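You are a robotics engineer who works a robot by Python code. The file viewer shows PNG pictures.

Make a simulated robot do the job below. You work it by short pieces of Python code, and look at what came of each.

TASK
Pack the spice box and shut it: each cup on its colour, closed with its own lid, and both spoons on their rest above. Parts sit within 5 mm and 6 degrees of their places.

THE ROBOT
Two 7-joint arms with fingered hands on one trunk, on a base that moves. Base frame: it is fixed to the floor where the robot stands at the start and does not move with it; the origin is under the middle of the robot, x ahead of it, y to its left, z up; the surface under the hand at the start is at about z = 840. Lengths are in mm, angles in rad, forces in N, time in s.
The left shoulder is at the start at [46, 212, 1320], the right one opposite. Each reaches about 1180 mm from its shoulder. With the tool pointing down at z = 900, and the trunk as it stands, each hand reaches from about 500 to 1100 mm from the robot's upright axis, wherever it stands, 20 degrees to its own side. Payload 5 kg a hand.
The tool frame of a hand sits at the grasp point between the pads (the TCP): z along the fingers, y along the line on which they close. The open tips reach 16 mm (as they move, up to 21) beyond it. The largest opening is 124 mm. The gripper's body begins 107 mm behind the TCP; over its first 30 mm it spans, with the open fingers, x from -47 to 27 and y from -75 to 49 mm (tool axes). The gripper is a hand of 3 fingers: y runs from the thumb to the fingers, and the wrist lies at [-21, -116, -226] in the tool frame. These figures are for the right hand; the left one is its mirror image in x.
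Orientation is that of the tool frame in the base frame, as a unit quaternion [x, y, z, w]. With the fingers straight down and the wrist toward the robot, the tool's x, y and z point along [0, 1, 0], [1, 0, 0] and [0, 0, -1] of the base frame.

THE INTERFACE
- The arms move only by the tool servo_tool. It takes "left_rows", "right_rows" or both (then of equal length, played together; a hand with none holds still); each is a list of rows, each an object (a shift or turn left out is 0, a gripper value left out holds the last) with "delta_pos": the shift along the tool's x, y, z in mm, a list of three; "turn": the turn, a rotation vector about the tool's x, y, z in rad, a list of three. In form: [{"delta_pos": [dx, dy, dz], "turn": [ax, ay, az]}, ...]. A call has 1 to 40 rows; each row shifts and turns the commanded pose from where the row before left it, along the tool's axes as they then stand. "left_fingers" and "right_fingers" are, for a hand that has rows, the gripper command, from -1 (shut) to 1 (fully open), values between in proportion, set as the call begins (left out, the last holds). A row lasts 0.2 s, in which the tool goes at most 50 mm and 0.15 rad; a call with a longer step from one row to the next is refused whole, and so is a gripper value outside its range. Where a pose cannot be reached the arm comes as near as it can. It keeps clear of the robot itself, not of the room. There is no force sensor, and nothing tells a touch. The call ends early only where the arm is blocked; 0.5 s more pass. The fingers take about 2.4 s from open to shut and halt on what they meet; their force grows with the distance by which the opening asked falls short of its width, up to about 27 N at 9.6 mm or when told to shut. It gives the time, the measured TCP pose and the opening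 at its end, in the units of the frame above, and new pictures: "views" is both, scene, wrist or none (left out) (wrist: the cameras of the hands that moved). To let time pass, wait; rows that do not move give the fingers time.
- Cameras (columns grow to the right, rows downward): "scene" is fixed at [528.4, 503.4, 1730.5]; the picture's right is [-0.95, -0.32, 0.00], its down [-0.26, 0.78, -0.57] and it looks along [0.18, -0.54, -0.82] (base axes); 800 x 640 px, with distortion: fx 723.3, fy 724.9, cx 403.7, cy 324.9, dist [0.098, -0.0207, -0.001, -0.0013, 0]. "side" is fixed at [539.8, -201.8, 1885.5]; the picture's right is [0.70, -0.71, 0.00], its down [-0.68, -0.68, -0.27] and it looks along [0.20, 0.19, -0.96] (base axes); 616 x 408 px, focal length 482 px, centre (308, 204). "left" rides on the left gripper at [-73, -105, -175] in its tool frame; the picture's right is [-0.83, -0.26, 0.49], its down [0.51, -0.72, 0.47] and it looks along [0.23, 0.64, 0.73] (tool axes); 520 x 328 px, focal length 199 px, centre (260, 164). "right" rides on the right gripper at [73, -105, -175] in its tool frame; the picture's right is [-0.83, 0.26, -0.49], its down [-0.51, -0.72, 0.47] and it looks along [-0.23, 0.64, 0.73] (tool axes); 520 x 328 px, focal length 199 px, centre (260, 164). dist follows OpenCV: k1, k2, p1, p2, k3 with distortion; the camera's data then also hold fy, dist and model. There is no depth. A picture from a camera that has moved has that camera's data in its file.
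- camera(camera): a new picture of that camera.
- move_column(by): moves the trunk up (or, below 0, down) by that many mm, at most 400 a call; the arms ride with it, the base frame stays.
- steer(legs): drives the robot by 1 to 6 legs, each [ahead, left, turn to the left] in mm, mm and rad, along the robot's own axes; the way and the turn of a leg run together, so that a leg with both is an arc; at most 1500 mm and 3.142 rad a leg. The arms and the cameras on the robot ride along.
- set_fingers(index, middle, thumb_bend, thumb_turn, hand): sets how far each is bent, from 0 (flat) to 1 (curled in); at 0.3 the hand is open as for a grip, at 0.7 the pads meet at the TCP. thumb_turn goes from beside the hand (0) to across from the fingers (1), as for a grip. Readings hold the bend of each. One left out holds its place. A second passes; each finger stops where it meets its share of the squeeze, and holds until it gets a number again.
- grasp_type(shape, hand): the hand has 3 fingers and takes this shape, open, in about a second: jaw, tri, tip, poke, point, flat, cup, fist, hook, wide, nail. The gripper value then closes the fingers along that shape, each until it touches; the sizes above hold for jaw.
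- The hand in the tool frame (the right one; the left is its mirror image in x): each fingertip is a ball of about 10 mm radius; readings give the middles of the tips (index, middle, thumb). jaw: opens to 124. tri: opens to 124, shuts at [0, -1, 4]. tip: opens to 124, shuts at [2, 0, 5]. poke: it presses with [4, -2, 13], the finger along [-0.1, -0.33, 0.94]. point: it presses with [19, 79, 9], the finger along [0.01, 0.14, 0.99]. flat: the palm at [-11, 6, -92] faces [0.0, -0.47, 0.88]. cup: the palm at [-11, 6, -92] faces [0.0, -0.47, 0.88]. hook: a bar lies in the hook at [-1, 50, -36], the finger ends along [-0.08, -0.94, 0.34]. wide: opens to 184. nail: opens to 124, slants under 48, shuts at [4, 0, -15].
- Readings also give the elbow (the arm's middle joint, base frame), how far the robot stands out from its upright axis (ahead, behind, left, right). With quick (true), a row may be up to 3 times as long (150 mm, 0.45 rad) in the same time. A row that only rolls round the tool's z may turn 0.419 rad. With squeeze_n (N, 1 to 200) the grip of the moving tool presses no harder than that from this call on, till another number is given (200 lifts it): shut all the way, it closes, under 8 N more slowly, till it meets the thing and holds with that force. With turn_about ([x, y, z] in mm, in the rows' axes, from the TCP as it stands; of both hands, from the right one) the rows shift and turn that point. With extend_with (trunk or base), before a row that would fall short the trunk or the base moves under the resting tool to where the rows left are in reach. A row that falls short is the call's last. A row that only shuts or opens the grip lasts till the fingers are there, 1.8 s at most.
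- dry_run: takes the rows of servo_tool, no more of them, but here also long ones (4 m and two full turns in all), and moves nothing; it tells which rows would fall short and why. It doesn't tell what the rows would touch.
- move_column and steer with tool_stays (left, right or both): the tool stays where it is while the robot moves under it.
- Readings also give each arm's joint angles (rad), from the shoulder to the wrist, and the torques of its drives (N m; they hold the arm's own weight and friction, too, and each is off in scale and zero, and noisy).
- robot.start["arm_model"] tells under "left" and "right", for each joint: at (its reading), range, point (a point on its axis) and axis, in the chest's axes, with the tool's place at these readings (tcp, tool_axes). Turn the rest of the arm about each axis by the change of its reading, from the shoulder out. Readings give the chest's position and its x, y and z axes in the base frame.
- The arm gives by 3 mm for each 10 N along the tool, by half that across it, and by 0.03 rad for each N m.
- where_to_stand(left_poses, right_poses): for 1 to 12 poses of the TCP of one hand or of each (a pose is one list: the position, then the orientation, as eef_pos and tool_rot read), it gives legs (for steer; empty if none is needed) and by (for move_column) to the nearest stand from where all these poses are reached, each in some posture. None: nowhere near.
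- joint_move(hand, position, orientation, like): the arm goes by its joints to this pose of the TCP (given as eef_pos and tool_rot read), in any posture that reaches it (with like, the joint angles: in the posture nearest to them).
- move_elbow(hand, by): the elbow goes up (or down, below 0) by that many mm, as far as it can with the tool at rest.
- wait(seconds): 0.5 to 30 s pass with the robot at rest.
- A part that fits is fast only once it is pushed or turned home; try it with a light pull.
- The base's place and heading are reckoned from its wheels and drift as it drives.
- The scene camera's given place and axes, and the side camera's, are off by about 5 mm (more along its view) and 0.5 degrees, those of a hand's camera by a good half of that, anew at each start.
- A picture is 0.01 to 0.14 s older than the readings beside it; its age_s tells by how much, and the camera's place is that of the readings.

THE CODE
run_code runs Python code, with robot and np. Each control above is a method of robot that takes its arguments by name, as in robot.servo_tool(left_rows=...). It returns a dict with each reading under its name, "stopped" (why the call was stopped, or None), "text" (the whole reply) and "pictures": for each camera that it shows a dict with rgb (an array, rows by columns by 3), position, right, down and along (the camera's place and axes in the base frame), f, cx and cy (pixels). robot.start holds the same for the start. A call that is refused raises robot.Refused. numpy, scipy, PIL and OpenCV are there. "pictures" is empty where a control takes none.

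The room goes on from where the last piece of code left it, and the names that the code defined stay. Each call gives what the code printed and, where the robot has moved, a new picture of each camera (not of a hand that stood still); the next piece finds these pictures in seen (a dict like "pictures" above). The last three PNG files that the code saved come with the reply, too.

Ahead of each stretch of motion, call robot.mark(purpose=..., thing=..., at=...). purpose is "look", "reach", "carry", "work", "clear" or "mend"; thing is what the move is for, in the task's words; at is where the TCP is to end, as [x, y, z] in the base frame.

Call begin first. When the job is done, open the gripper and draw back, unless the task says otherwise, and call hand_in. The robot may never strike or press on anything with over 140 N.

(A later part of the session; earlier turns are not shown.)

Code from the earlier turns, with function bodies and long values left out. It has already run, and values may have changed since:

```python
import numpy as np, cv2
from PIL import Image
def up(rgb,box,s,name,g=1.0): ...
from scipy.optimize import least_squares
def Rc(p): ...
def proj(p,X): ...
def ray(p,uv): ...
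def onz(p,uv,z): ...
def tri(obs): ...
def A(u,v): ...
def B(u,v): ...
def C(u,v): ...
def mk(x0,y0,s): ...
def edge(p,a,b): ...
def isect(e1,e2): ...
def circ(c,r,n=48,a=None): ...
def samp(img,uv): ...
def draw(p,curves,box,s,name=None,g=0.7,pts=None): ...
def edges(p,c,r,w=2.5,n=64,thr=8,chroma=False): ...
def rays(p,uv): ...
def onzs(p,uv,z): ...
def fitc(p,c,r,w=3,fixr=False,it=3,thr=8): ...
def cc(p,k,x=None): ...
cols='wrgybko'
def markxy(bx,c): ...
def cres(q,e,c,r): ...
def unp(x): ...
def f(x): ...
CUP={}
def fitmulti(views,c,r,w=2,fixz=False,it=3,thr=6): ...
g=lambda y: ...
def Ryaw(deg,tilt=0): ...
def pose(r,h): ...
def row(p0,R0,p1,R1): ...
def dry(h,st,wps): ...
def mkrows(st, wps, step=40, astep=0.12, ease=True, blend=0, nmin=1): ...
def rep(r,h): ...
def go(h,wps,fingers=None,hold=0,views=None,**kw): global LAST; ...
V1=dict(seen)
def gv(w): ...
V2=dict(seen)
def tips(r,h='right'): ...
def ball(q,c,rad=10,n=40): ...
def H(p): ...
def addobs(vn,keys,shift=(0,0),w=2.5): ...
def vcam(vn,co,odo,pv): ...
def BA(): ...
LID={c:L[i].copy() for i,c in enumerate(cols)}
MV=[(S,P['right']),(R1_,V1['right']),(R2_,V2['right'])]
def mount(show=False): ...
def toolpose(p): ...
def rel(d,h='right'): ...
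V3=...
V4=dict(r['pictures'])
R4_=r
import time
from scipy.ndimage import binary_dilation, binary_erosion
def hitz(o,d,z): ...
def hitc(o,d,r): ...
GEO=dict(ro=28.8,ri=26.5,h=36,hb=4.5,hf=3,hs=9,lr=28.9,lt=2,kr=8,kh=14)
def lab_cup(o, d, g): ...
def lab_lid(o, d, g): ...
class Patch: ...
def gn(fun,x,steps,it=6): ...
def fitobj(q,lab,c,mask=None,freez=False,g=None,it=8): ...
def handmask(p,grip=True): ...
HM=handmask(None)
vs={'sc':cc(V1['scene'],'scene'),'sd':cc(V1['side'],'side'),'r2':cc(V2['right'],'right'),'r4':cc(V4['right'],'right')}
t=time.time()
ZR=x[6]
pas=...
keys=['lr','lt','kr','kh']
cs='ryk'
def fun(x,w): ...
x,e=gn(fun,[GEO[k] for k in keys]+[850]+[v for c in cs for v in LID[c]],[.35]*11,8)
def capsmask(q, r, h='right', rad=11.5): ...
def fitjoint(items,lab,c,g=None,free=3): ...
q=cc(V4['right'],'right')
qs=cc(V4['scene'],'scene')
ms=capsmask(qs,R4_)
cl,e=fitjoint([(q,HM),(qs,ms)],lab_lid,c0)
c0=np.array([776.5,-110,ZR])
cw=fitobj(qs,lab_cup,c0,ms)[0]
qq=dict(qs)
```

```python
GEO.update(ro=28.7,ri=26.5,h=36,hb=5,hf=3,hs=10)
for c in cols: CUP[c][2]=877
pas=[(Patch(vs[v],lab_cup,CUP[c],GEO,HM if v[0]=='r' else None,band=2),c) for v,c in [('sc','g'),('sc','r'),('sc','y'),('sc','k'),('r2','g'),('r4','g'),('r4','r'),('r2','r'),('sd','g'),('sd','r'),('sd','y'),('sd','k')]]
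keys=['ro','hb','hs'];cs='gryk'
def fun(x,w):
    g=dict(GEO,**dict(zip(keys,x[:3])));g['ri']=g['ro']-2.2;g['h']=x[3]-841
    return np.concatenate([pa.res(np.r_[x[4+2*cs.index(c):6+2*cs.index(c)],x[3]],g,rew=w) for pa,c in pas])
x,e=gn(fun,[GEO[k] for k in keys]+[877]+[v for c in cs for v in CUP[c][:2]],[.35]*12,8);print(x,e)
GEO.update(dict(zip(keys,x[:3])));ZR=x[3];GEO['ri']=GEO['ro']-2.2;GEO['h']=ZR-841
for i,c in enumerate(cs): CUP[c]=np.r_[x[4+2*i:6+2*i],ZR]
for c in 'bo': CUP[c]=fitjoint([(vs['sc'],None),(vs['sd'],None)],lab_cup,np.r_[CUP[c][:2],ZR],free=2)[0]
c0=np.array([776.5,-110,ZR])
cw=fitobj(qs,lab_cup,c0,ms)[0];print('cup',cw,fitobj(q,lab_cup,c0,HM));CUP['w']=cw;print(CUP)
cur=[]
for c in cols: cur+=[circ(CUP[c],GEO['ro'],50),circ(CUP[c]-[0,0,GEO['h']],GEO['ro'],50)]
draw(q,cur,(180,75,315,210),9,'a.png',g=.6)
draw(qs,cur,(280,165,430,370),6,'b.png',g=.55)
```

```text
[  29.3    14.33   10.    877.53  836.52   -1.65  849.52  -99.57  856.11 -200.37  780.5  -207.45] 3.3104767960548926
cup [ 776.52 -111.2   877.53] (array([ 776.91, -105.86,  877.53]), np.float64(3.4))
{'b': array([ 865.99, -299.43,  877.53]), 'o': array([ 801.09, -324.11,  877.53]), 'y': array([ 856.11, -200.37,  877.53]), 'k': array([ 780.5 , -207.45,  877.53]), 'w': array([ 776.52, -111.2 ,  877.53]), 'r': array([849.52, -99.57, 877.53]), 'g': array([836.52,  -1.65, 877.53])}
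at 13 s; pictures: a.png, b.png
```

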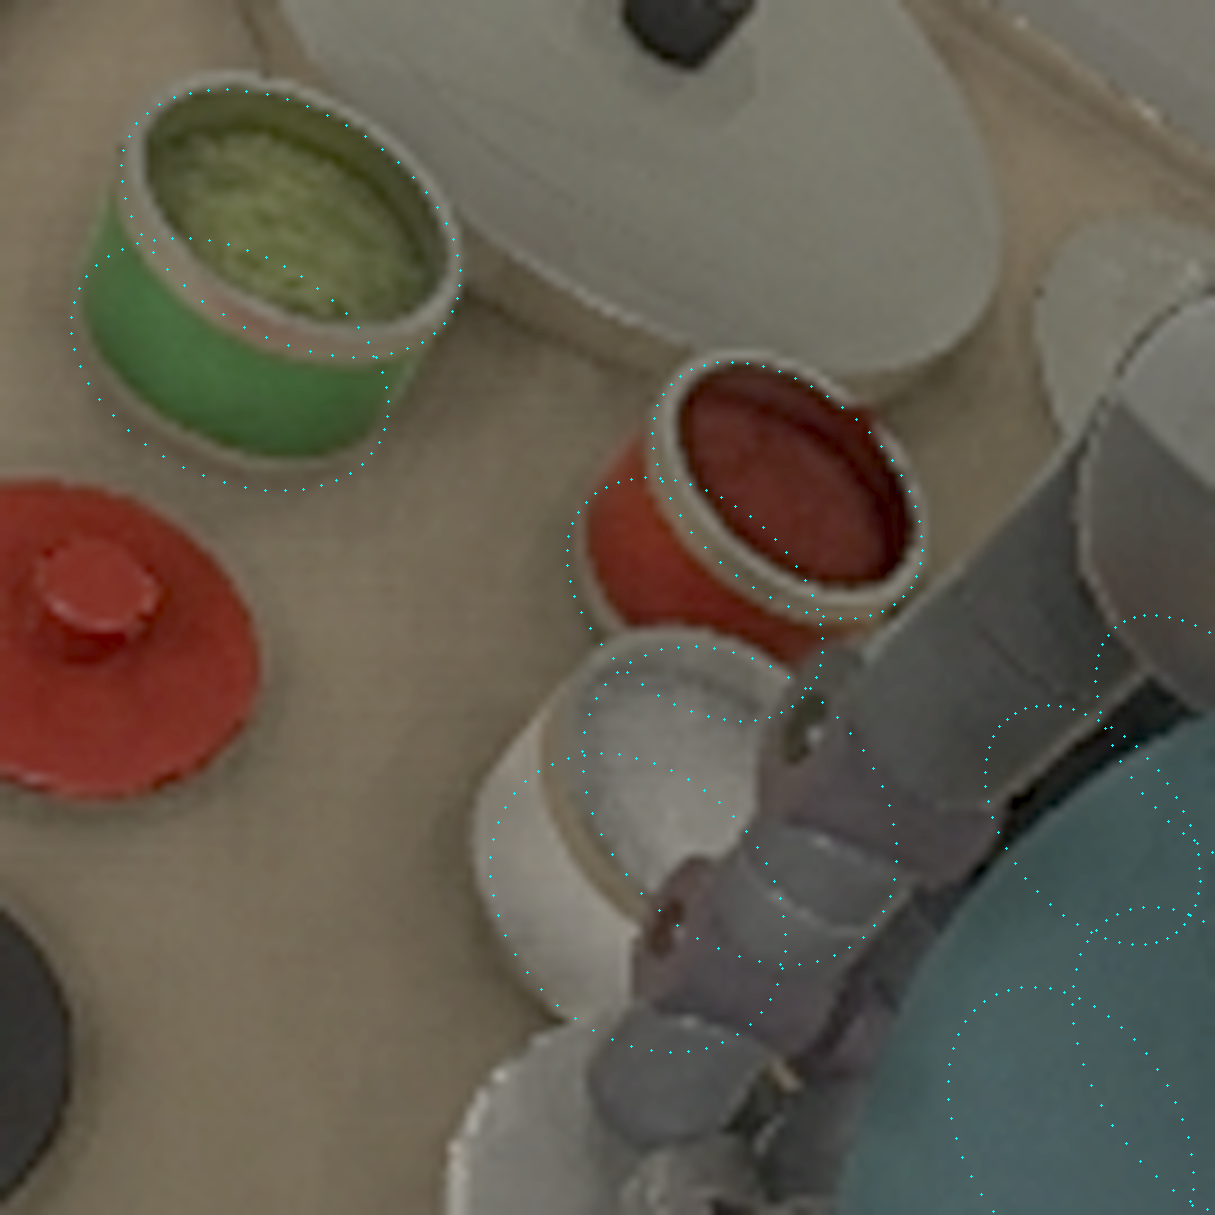

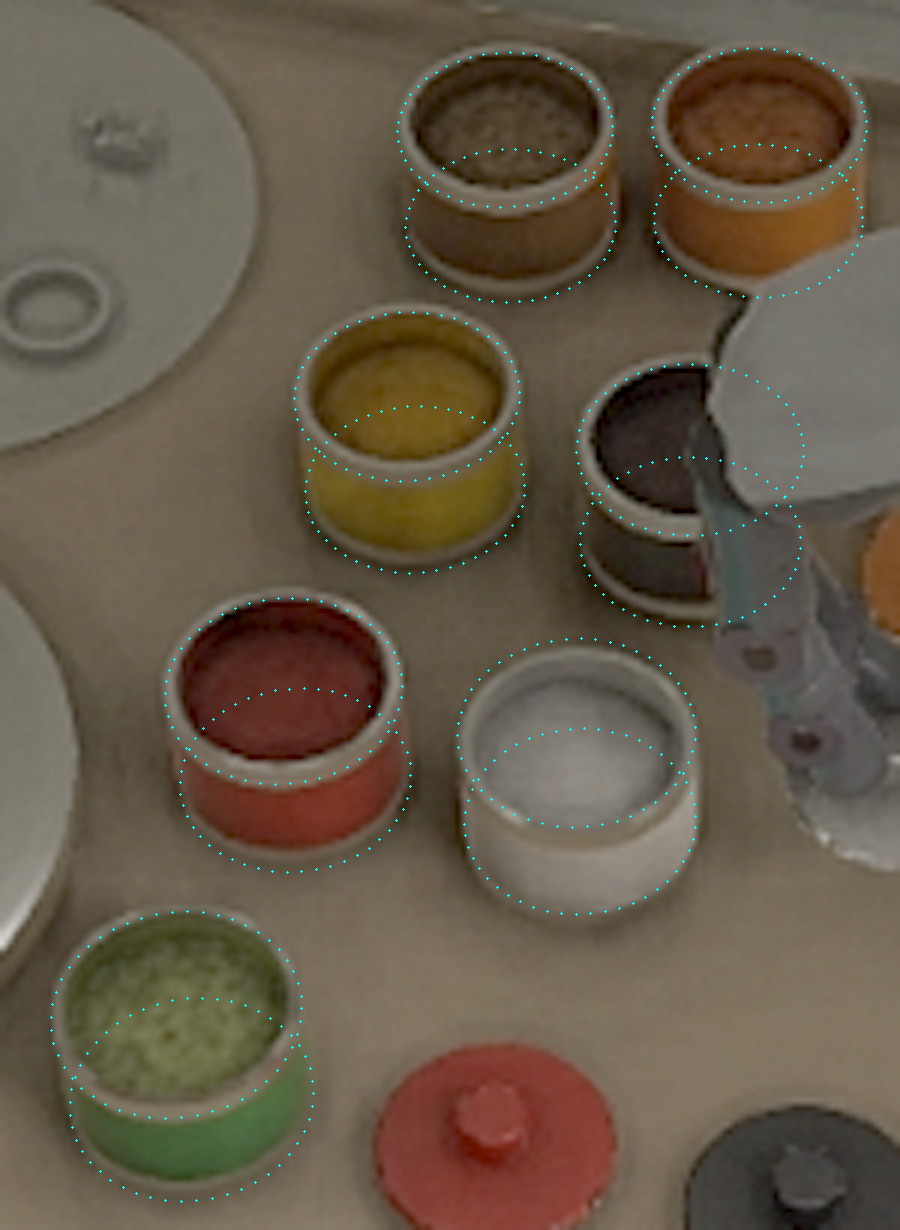

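```python
def sedges(q,c,r,a,sign,w=1.5,mask=None,thr=3,ch=None):
    uv=proj(q,circ(c,r,a=a));t=proj(q,circ(c,r,a=a+.01))-uv;t/=np.linalg.norm(t,axis=1)[:,None];nn=np.stack([t[:,1],-t[:,0]],1)
    nn*=np.sign(((uv-proj(q,c))*nn).sum(1))[:,None]
    s=np.arange(-w-.5,w+.51,.125);g_=uv[:,None]+s[None,:,None]*nn[:,None]
    v=(samp(q['rgb'],g_)+samp(q['rgb'],g_+.7*t[:,None])+samp(q['rgb'],g_-.7*t[:,None]))/3
    if sign==0: g=np.linalg.norm(v[:,8:]-v[:,:-8],axis=2)
    else: v=v@np.array(ch or [.2,.35,.45]);g=sign*(v[:,8:]-v[:,:-8])
    ss=s[4:-4];out=[];Hh,W=q['rgb'].shape[:2]
    for i in range(len(a)):
        j=np.argmax(g[i])
        if j<1 or j>len(ss)-2 or g[i,j]<thr: continue
        lo,hi=max(j-6,0),min(j+7,len(ss));ww=np.clip(g[i,lo:hi]-.7*g[i,j],0,None);e=uv[i]+nn[i]*(ww@ss[lo:hi])/ww.sum()
        if 1<e[0]<W-2 and 1<e[1]<Hh-2 and (mask is None or not mask[int(round(e[1])),int(round(e[0]))]): out.append(e)
    return np.array(out).reshape(-1,2)
def far(q,c): return np.arctan2(c[1]-q['position'][1],c[0]-q['position'][0])
def rimE(q,c,ro,ri,mask=None,w=1.5,inner=True):
    a0=far(q,c)
    eo=sedges(q,c,ro,a0+np.linspace(-1.65,1.65,40),-1,w,mask)
    ei=sedges(q,c,ri,a0+np.linspace(-np.pi,np.pi,64),1,w,mask) if inner else np.zeros((0,2))
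    return eo,ei
def cr(q,e,c,r): return cres(q,e,c,r) if len(e) else np.zeros(0)
vs['r3']=cc(V3['right'],'right')
pairs=[('sc',c) for c in 'grykbo']+[('sd',c) for c in 'grykbo']+[(v,c) for v in('r2','r3','r4') for c in 'gr']
cs='grykbo';x=np.r_[28.8,26.3,881,np.ravel([CUP[c][:2] for c in cs])]
for it in range(3):
    cpos=lambda x,c:np.r_[x[3+2*cs.index(c):5+2*cs.index(c)],x[2]]
    E=[rimE(vs[v],cpos(x,c),x[0],x[1],HM if v[0]=='r' else None) for v,c in pairs]
    f=lambda x:np.concatenate([np.r_[cr(vs[v],eo,cpos(x,c),x[0]),cr(vs[v],ei,cpos(x,c),x[1])] for (v,c),(eo,ei) in zip(pairs,E)])
    s=least_squares(f,x,loss='cauchy',f_scale=.3);x=s.x
print(x,np.median(abs(s.fun)))
RO,RI,ZR=x[:3]
for c in cs: CUP[c]=cpos(x,c)
def fitcup(items,c,w=3,inner=True):
    c=np.array(c,float)
    for it in range(4):
        E=[rimE(q,c,RO,RI,m,w if it==0 else 1.5,inner and it>0) for q,m in items]
        s=least_squares(lambda x:np.concatenate([np.r_[cr(q,eo,np.r_[x,c[2]],RO),cr(q,ei,np.r_[x,c[2]],RI)] for (q,m),(eo,ei) in zip(items,E)]),c[:2],loss='cauchy',f_scale=.3);c[:2]=s.x
    return c,len(s.fun),round(float(np.median(abs(s.fun))),2)
c0=[776,-107,ZR];print(fitcup([(qs,ms)],c0,inner=False),fitcup([(q,HM)],c0,inner=False))
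CUP['w']=fitcup([(qs,ms)],c0,inner=False)[0]
cur=[]
for c in cols: cur+=[circ(CUP[c],RO,50),circ(CUP[c]-[0,0,36.5],RO,50)]
draw(q,cur,(180,75,315,210),9,'a.png',g=.6)
draw(qs,cur,(280,165,430,370),6,'b.png',g=.55)
```

```text
[  29.     26.13  881.98  836.38   -1.58  849.56  -99.45  855.6  -199.88  780.03 -207.24  865.32 -299.21  800.55 -323.99] 0.17629352218626934
(array([ 773.94, -105.39,  881.98]), 40, 0.07) (array([ 773.44, -105.24,  881.98]), 18, 0.09)
at 13 s; pictures: a.png, b.png
```

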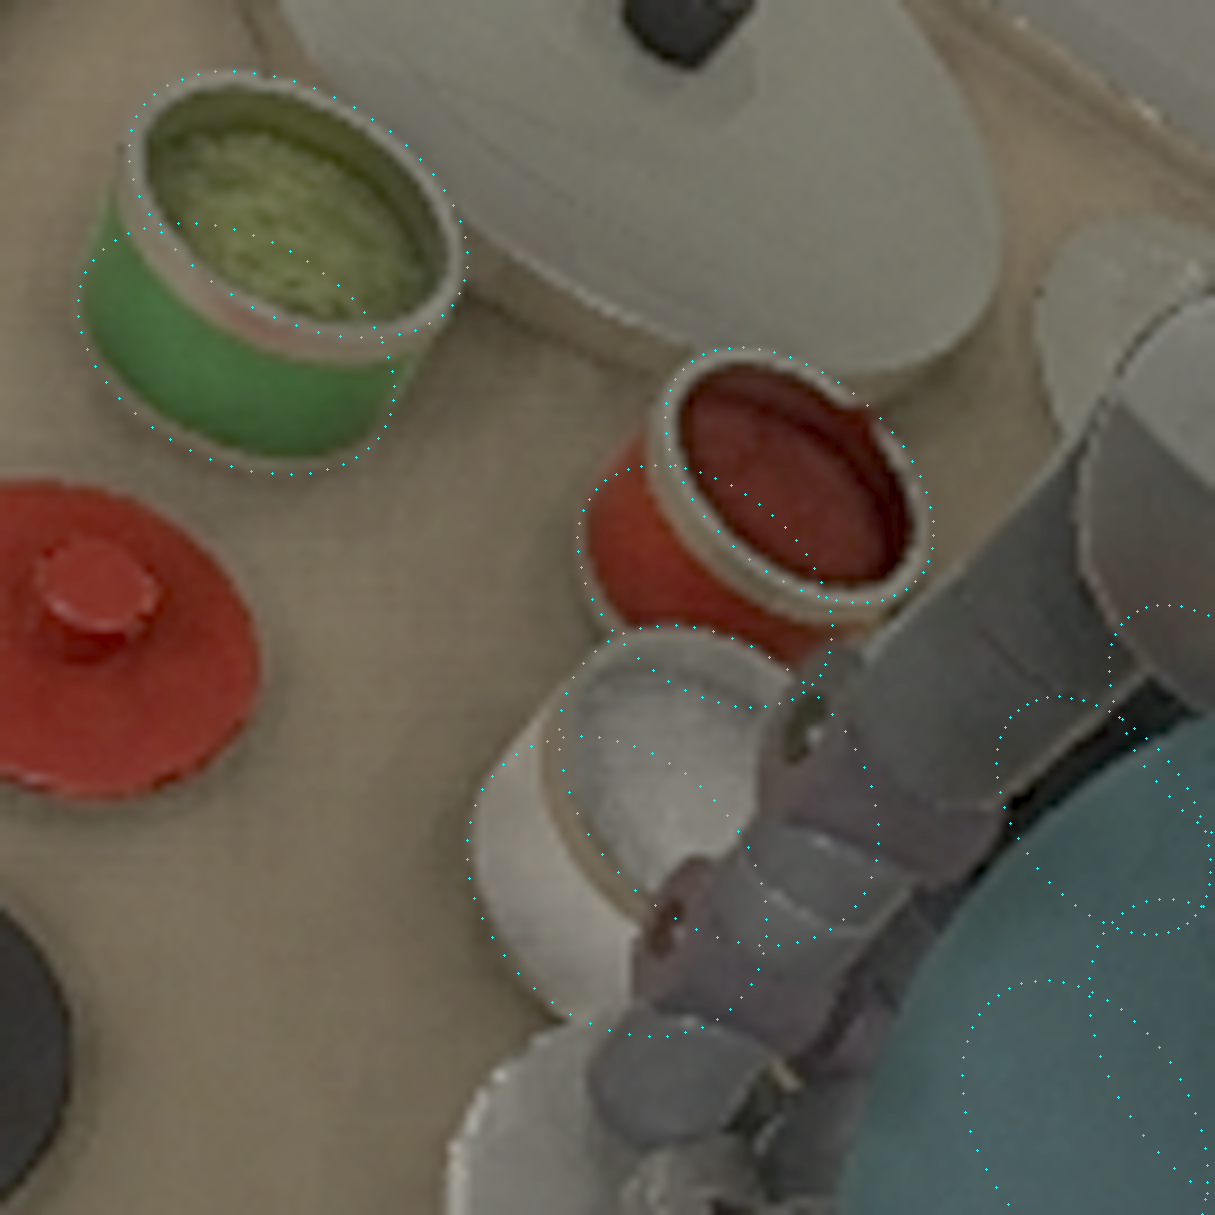

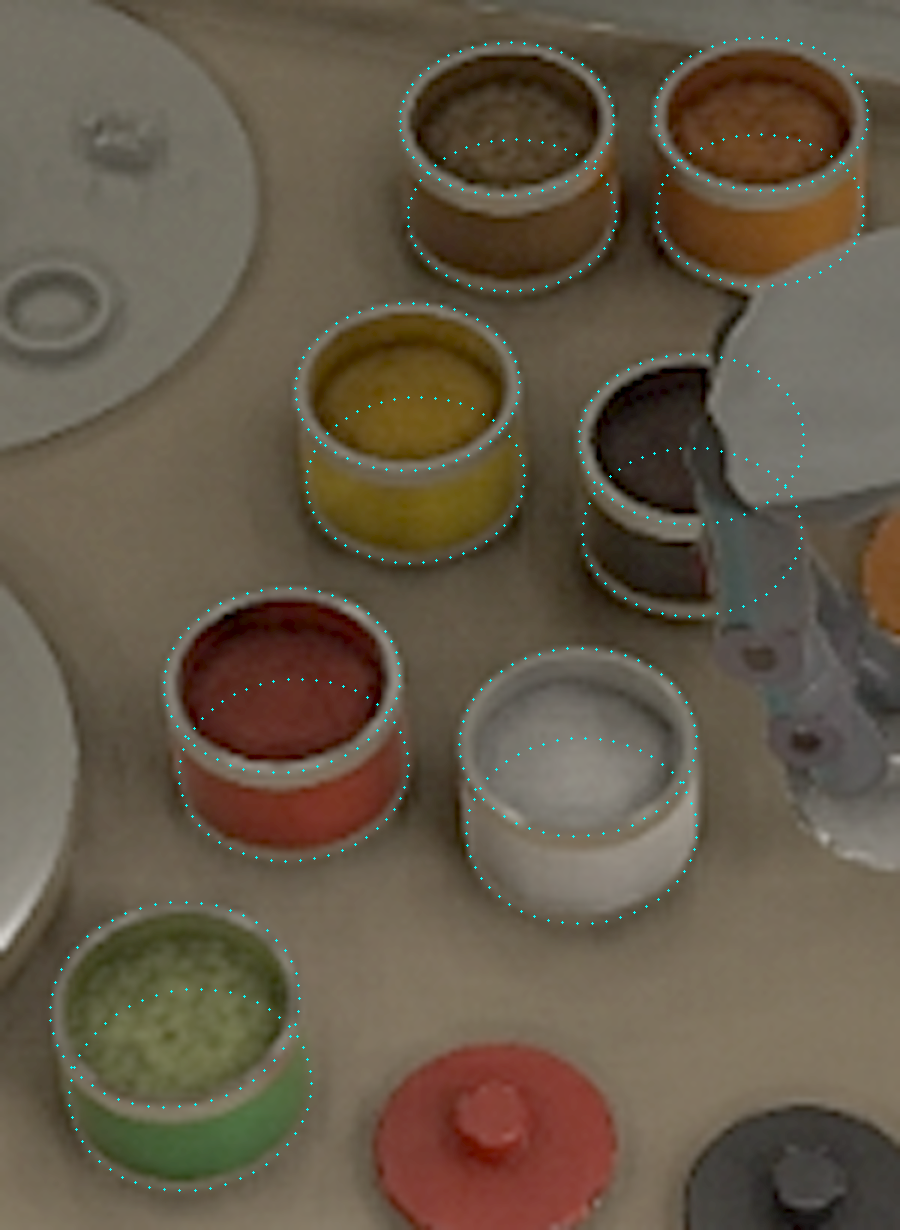

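```python
def lidE(q,c,mask=None,w=1.5):
    a0=far(q,c)
    a=np.linspace(-np.pi,np.pi,90,endpoint=False)
    return sedges(q,c-[0,0,GEO['lt']],GEO['lr'],a0+a[abs(a)>np.pi/2],0,w,mask,6),sedges(q,c,GEO['lr'],a0+a[abs(a)<=np.pi/2],0,w,mask,6)
def around(q,c,rad):
    uv=proj(q,np.vstack([circ(np.array(c)+[0,0,dz],rad) for dz in(-45,25)]));return (*uv.min(0),*uv.max(0))
def show2(r,curves,c,rad=42,s=(9,14)):
    for k,n,ss in(('right','a.png',s[0]),('scene','b.png',s[1])):
        q=cc(r['pictures'][k],k);draw(q,curves,around(q,c,rad),ss,n,g=.6)
r=go('right',[rel([80.5,9.1,-2])],step=30,views='both')
V5=dict(r['pictures']);R5_=r;MV.append((r,V5['right']))
q=cc(V5['right'],'right');qs=cc(V5['scene'],'scene');ms=capsmask(qs,r)
c0=np.r_[CUP['w'][:2],894]
for it in ([(q,HM)],[(qs,ms)]): print('lid',fitjoint(it,lab_lid,c0,free=2))
cl,e=fitjoint([(q,HM),(qs,ms)],lab_lid,c0);print('joint',cl,e,toolpose(V5['right'])[0])
show2(r,[circ(cl,GEO['lr'],60),circ(CUP['w'],RO,60),circ(CUP['w']-[0,0,36.5],RO,60)],CUP['w'])
```

```text
right t 13.8 pos [ 776.1 -107.6  908.8] err [-0.3 -1.5 -4.4] rot err deg [ 0.08  0.24 -0.08] w 4.1 stopped None
  tips [[12.0, 7.5, 4.9], [-11.7, 4.4, 4.7], [0.6, -18.0, 3.1]] elbow [279.0, -213.0, 927.4] q [0.784, 0.328, -0.171, 1.752, 0.286, -1.508, 0.22] tau [30.43, 9.11, 6.04, 15.1, -0.03, 1.39, 0.17]
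lid (array([ 772.86, -104.86,  894.  ]), np.float64(4.2))
lid (array([ 775.49, -103.49,  894.  ]), np.float64(4.0))
joint [ 773.6  -105.29  892.34] 4.1 [ 776.19 -107.15  910.67]
at 14 s; pictures: scene, right, side, a.png, b.png
```

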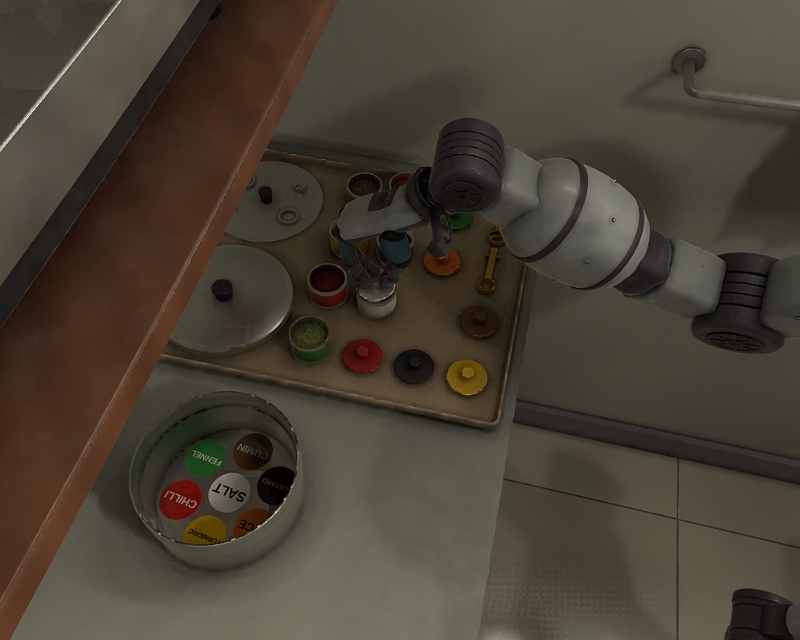

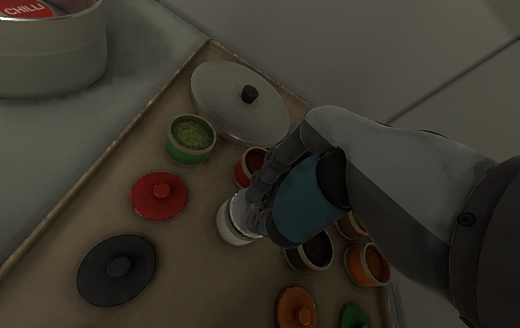

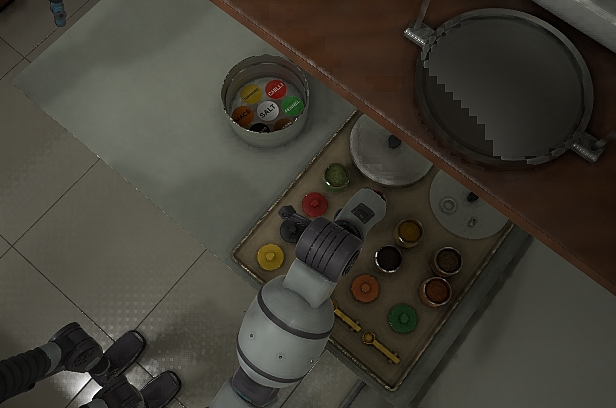

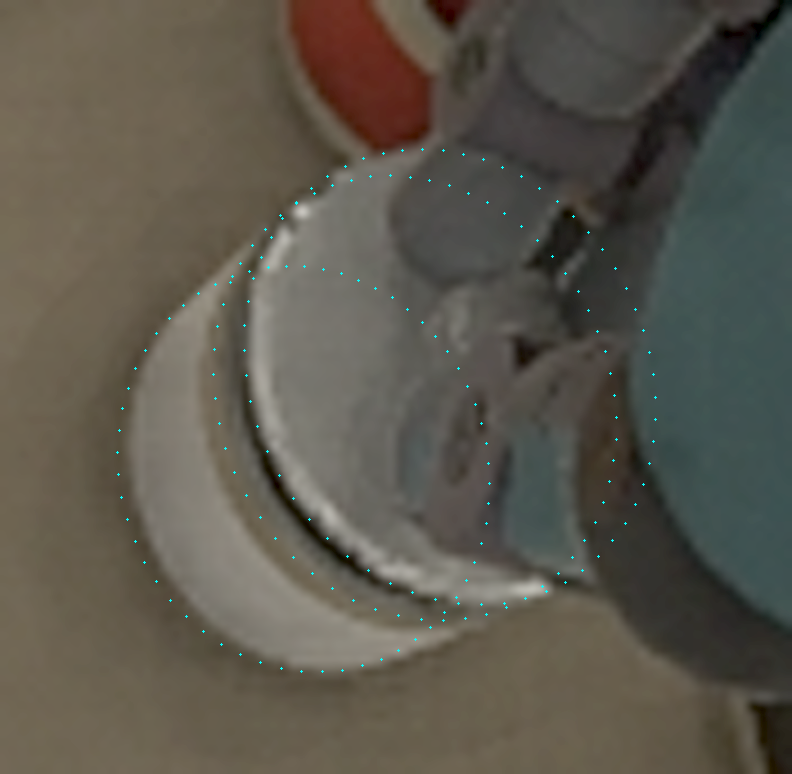

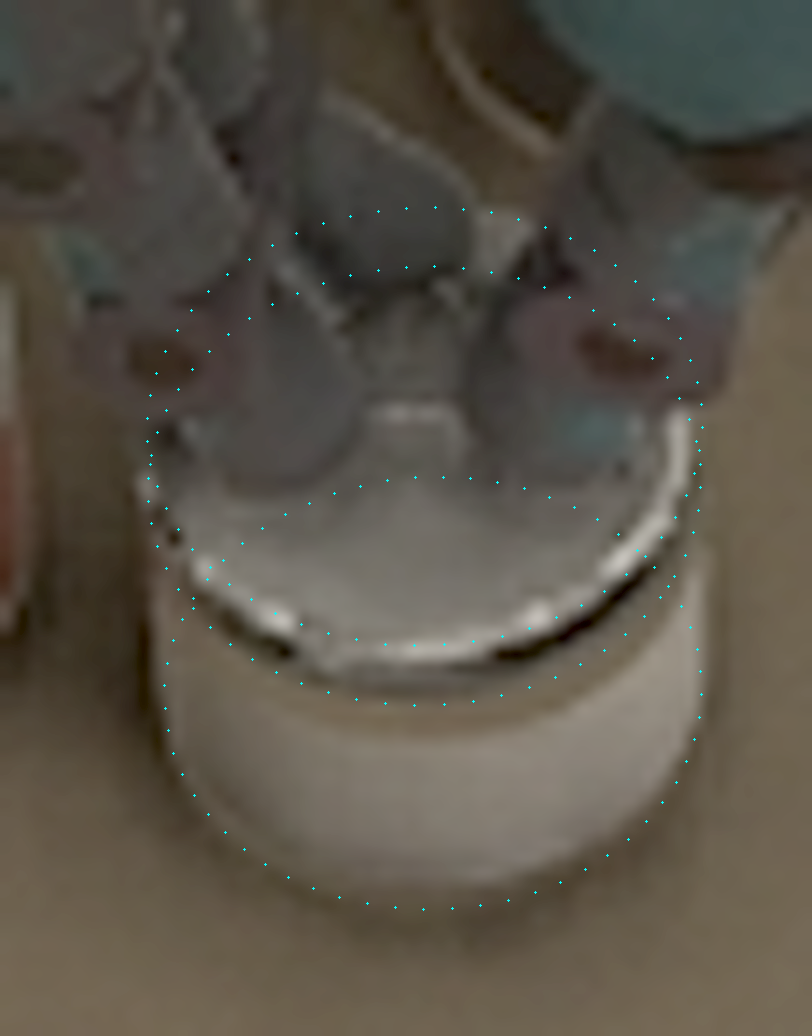

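```python
robot.mark(purpose='work',thing='press the white lid home on the salt cup',at=[775.5,-108,901])
r=go('right',[rel([-.7,-.5,-3]),rel([-.7,-.5,-13.5])],step=4,ease=False,views='both')
V6=dict(r['pictures']);R6_=r;MV.append((r,V6['right']))
print(toolpose(V6['right'])[0])
show2(r,[circ(CUP['w']+[0,0,1.9],GEO['lr'],40),circ(CUP['w']-[0,0,36.5],RO,40)],CUP['w'])
```

```text
right t 15.1 pos [ 774.2 -108.1  903.9] err [-1.5 -1.5  4.2] rot err deg [ 0.08 -0.24 -0.08] w 4.2 stopped None
  tips [[13.2, 6.4, 4.0], [-11.7, 4.4, 4.7], [0.3, -17.9, 3.7]] elbow [274.5, -211.5, 926.6] q [0.77, 0.328, -0.171, 1.752, 0.281, -1.489, 0.22] tau [23.76, 8.11, 3.36, 8.22, 0.08, 0.02, -0.05]
[ 775.33 -105.34  903.8 ]
at 15 s; pictures: scene, right, side, a.png, b.png
```

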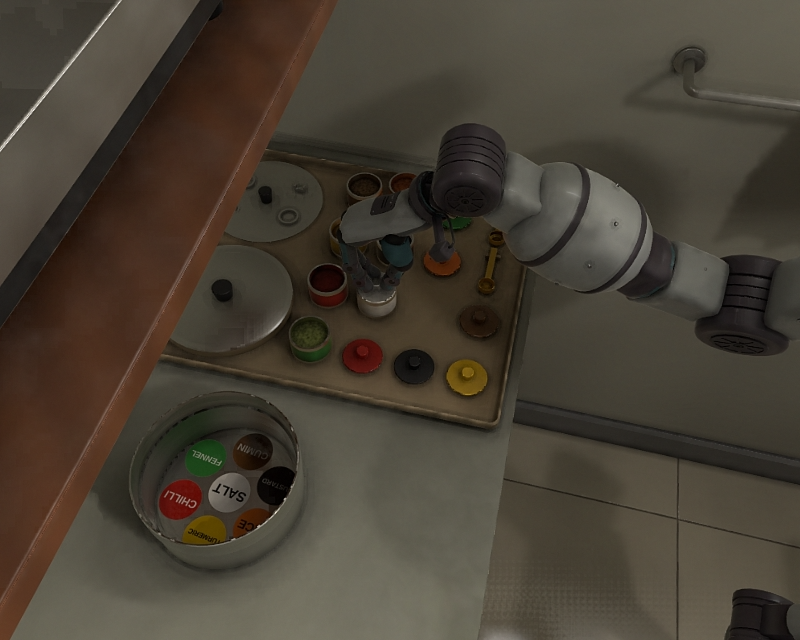

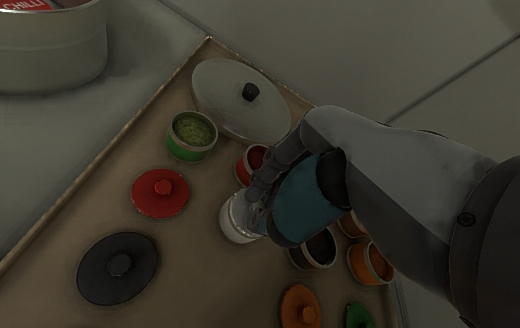

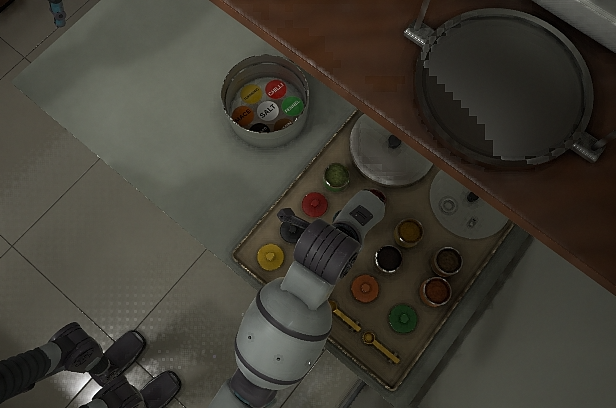

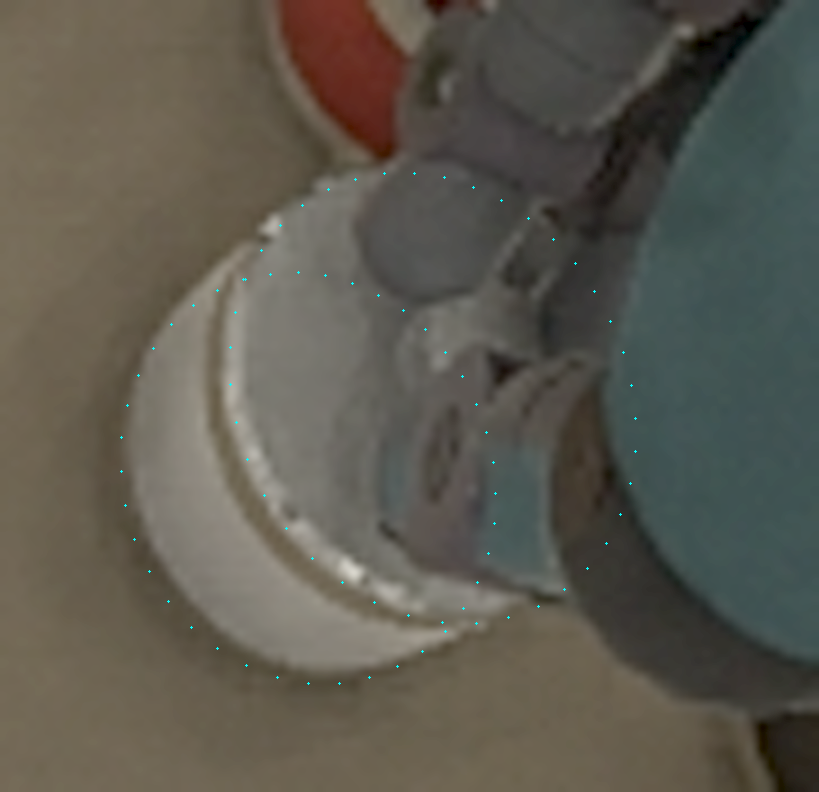

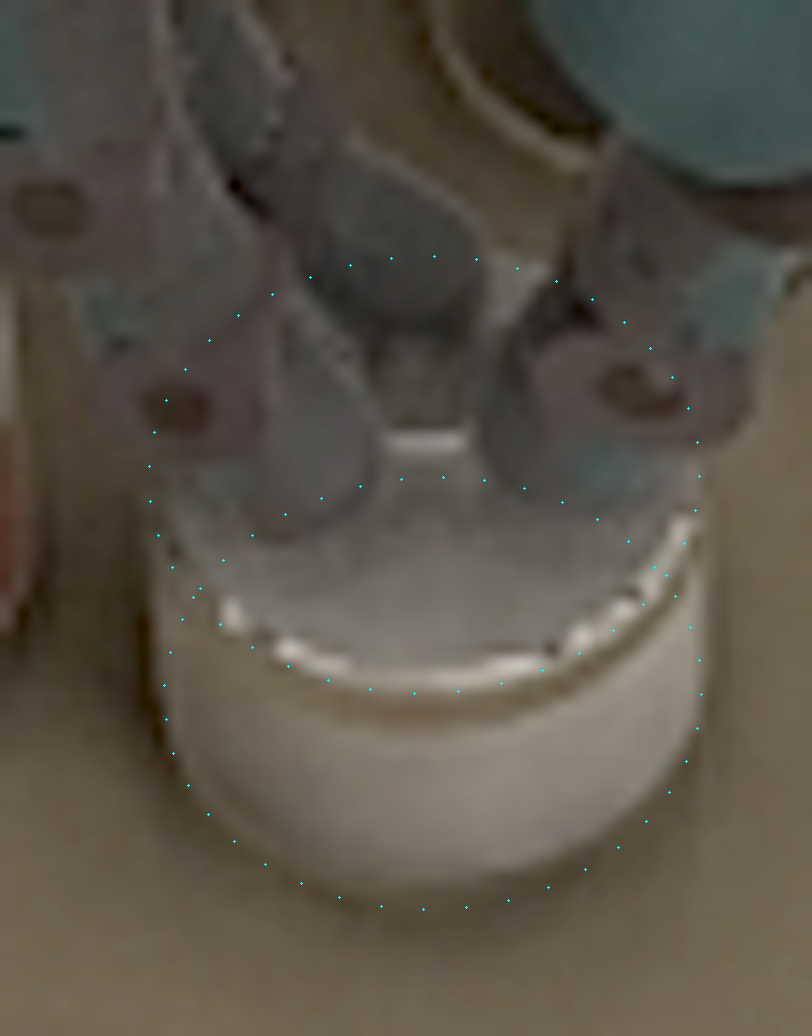

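```python
r=go('right',[rel([0,0,-4])],step=2,ease=False,views='both')
V7=dict(r['pictures']);R7_=r
print(toolpose(V7['right'])[0])
for k,n,ss in(('right','a.png',9),('scene','b.png',12)):
    q0=cc(V6[k],k);b=around(q0,CUP['w'],38)
    Image.fromarray(np.hstack([draw(cc(V[k],k),[],b,ss,g=.6) for V in(V6,V7)])).save(n)
```

```text
right t 16.0 pos [ 775.  -107.8  901.8] err [-0.7 -1.2  6.1] rot err deg [ 0.08 -0.08 -0.08] w 4.2 stopped None
  tips [[13.2, 6.4, 4.0], [-11.7, 4.4, 4.7], [0.3, -17.9, 3.7]] elbow [274.5, -211.5, 926.6] q [0.77, 0.328, -0.169, 1.749, 0.283, -1.489, 0.22] tau [19.83, 7.2, 2.46, 5.68, 0.27, -0.23, -0.19]
[ 775.25 -105.64  903.05]
at 16 s; pictures: scene, side, a.png, b.png
```

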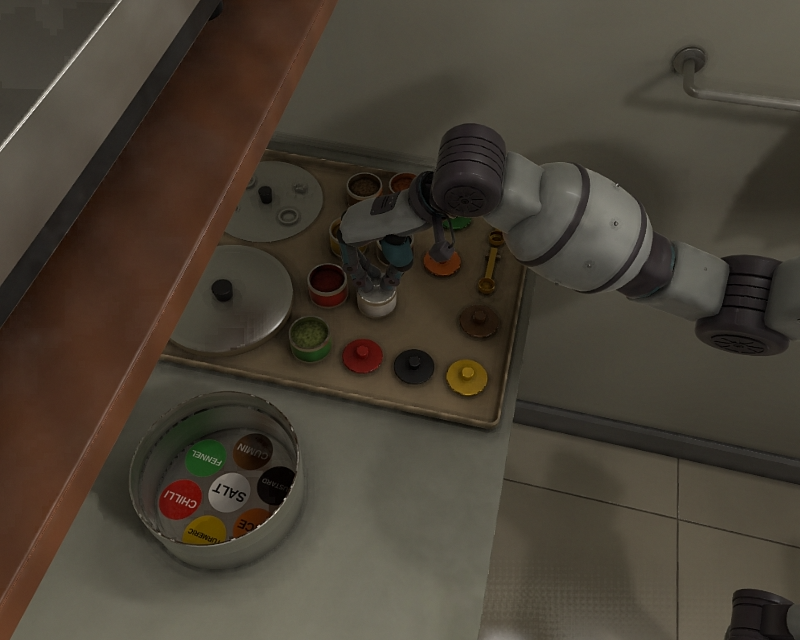

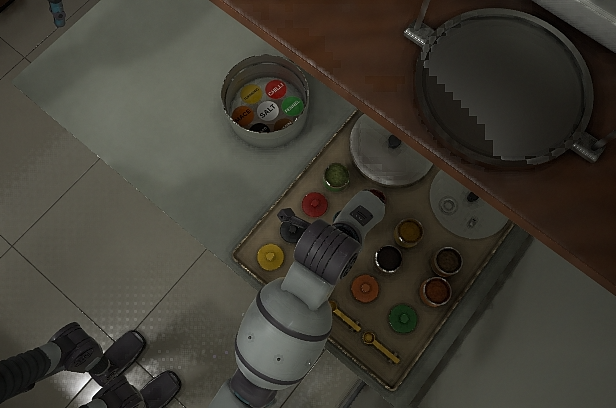

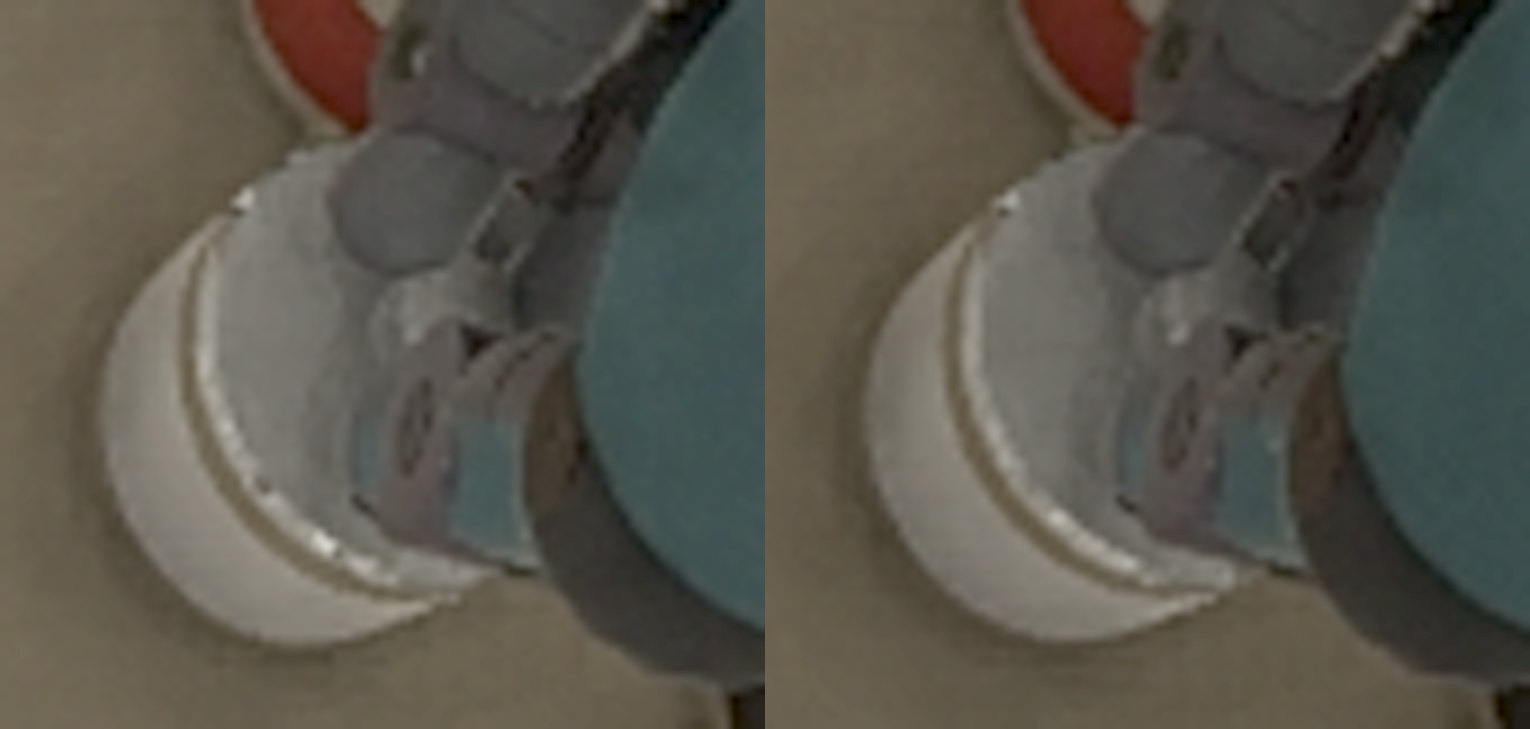

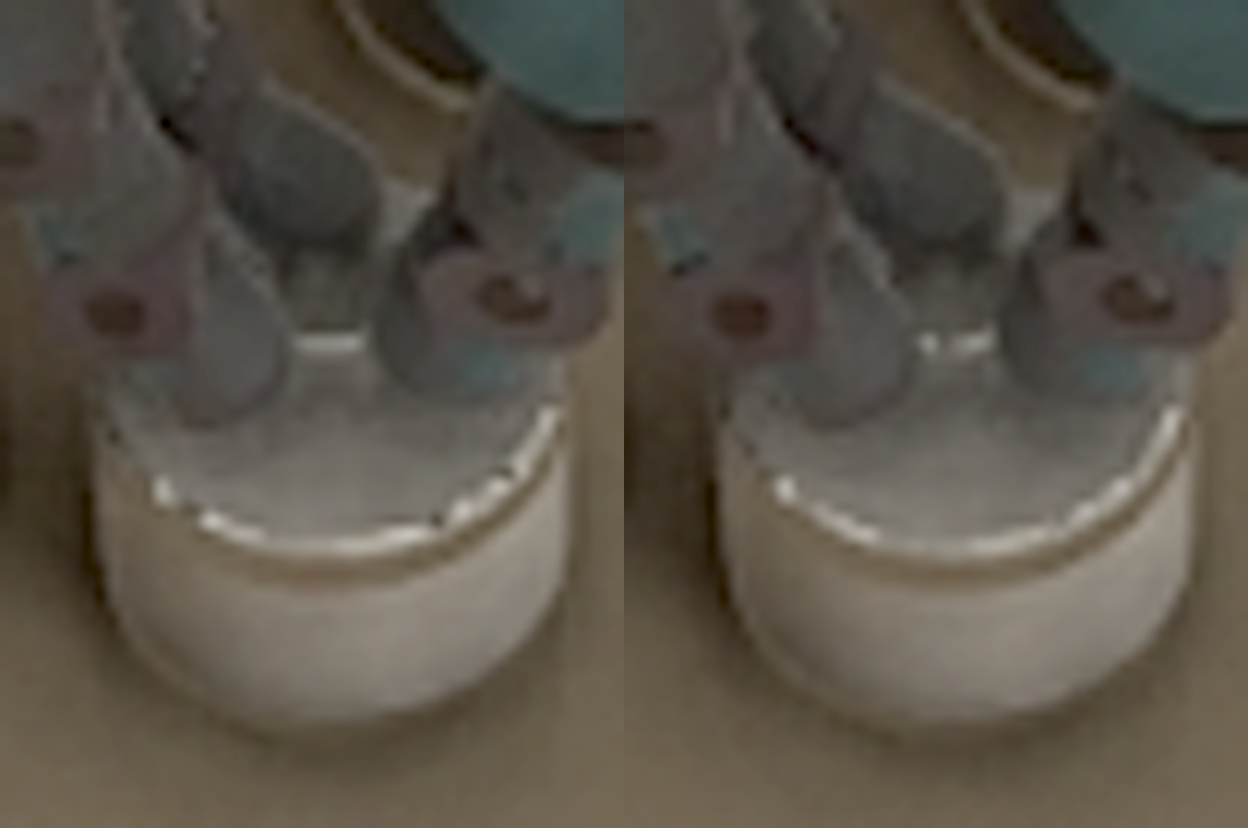

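```python
r=go('right',[rel([0,0,19])],step=5,ease=False,views='both')
V8=dict(r['pictures']);R8_=r
print(toolpose(V8['right'])[0])
for k,n,ss in(('right','a.png',9),('scene','b.png',12)):
    q0=cc(V6[k],k);b=around(q0,CUP['w'],38)
    Image.fromarray(np.hstack([draw(cc(V[k],k),[],b,ss,g=.6) for V in(V7,V8)])).save(n)
```

```text
right t 17.3 pos [ 773.7 -108.3  913.6] err [-2.  -1.7 -1.1] rot err deg [ 0.  0. -0.] w 4.0 stopped None
  tips [[13.2, 6.4, 4.0], [-11.7, 4.4, 4.7], [0.3, -17.9, 3.7]] elbow [279.5, -215.1, 928.0] q [0.782, 0.332, -0.169, 1.765, 0.288, -1.515, 0.222] tau [32.07, 9.04, 5.4, 14.26, 0.08, 1.42, 0.17]
[ 773.85 -106.84  913.48]
at 17 s; pictures: scene, right, side, a.png, b.png
```

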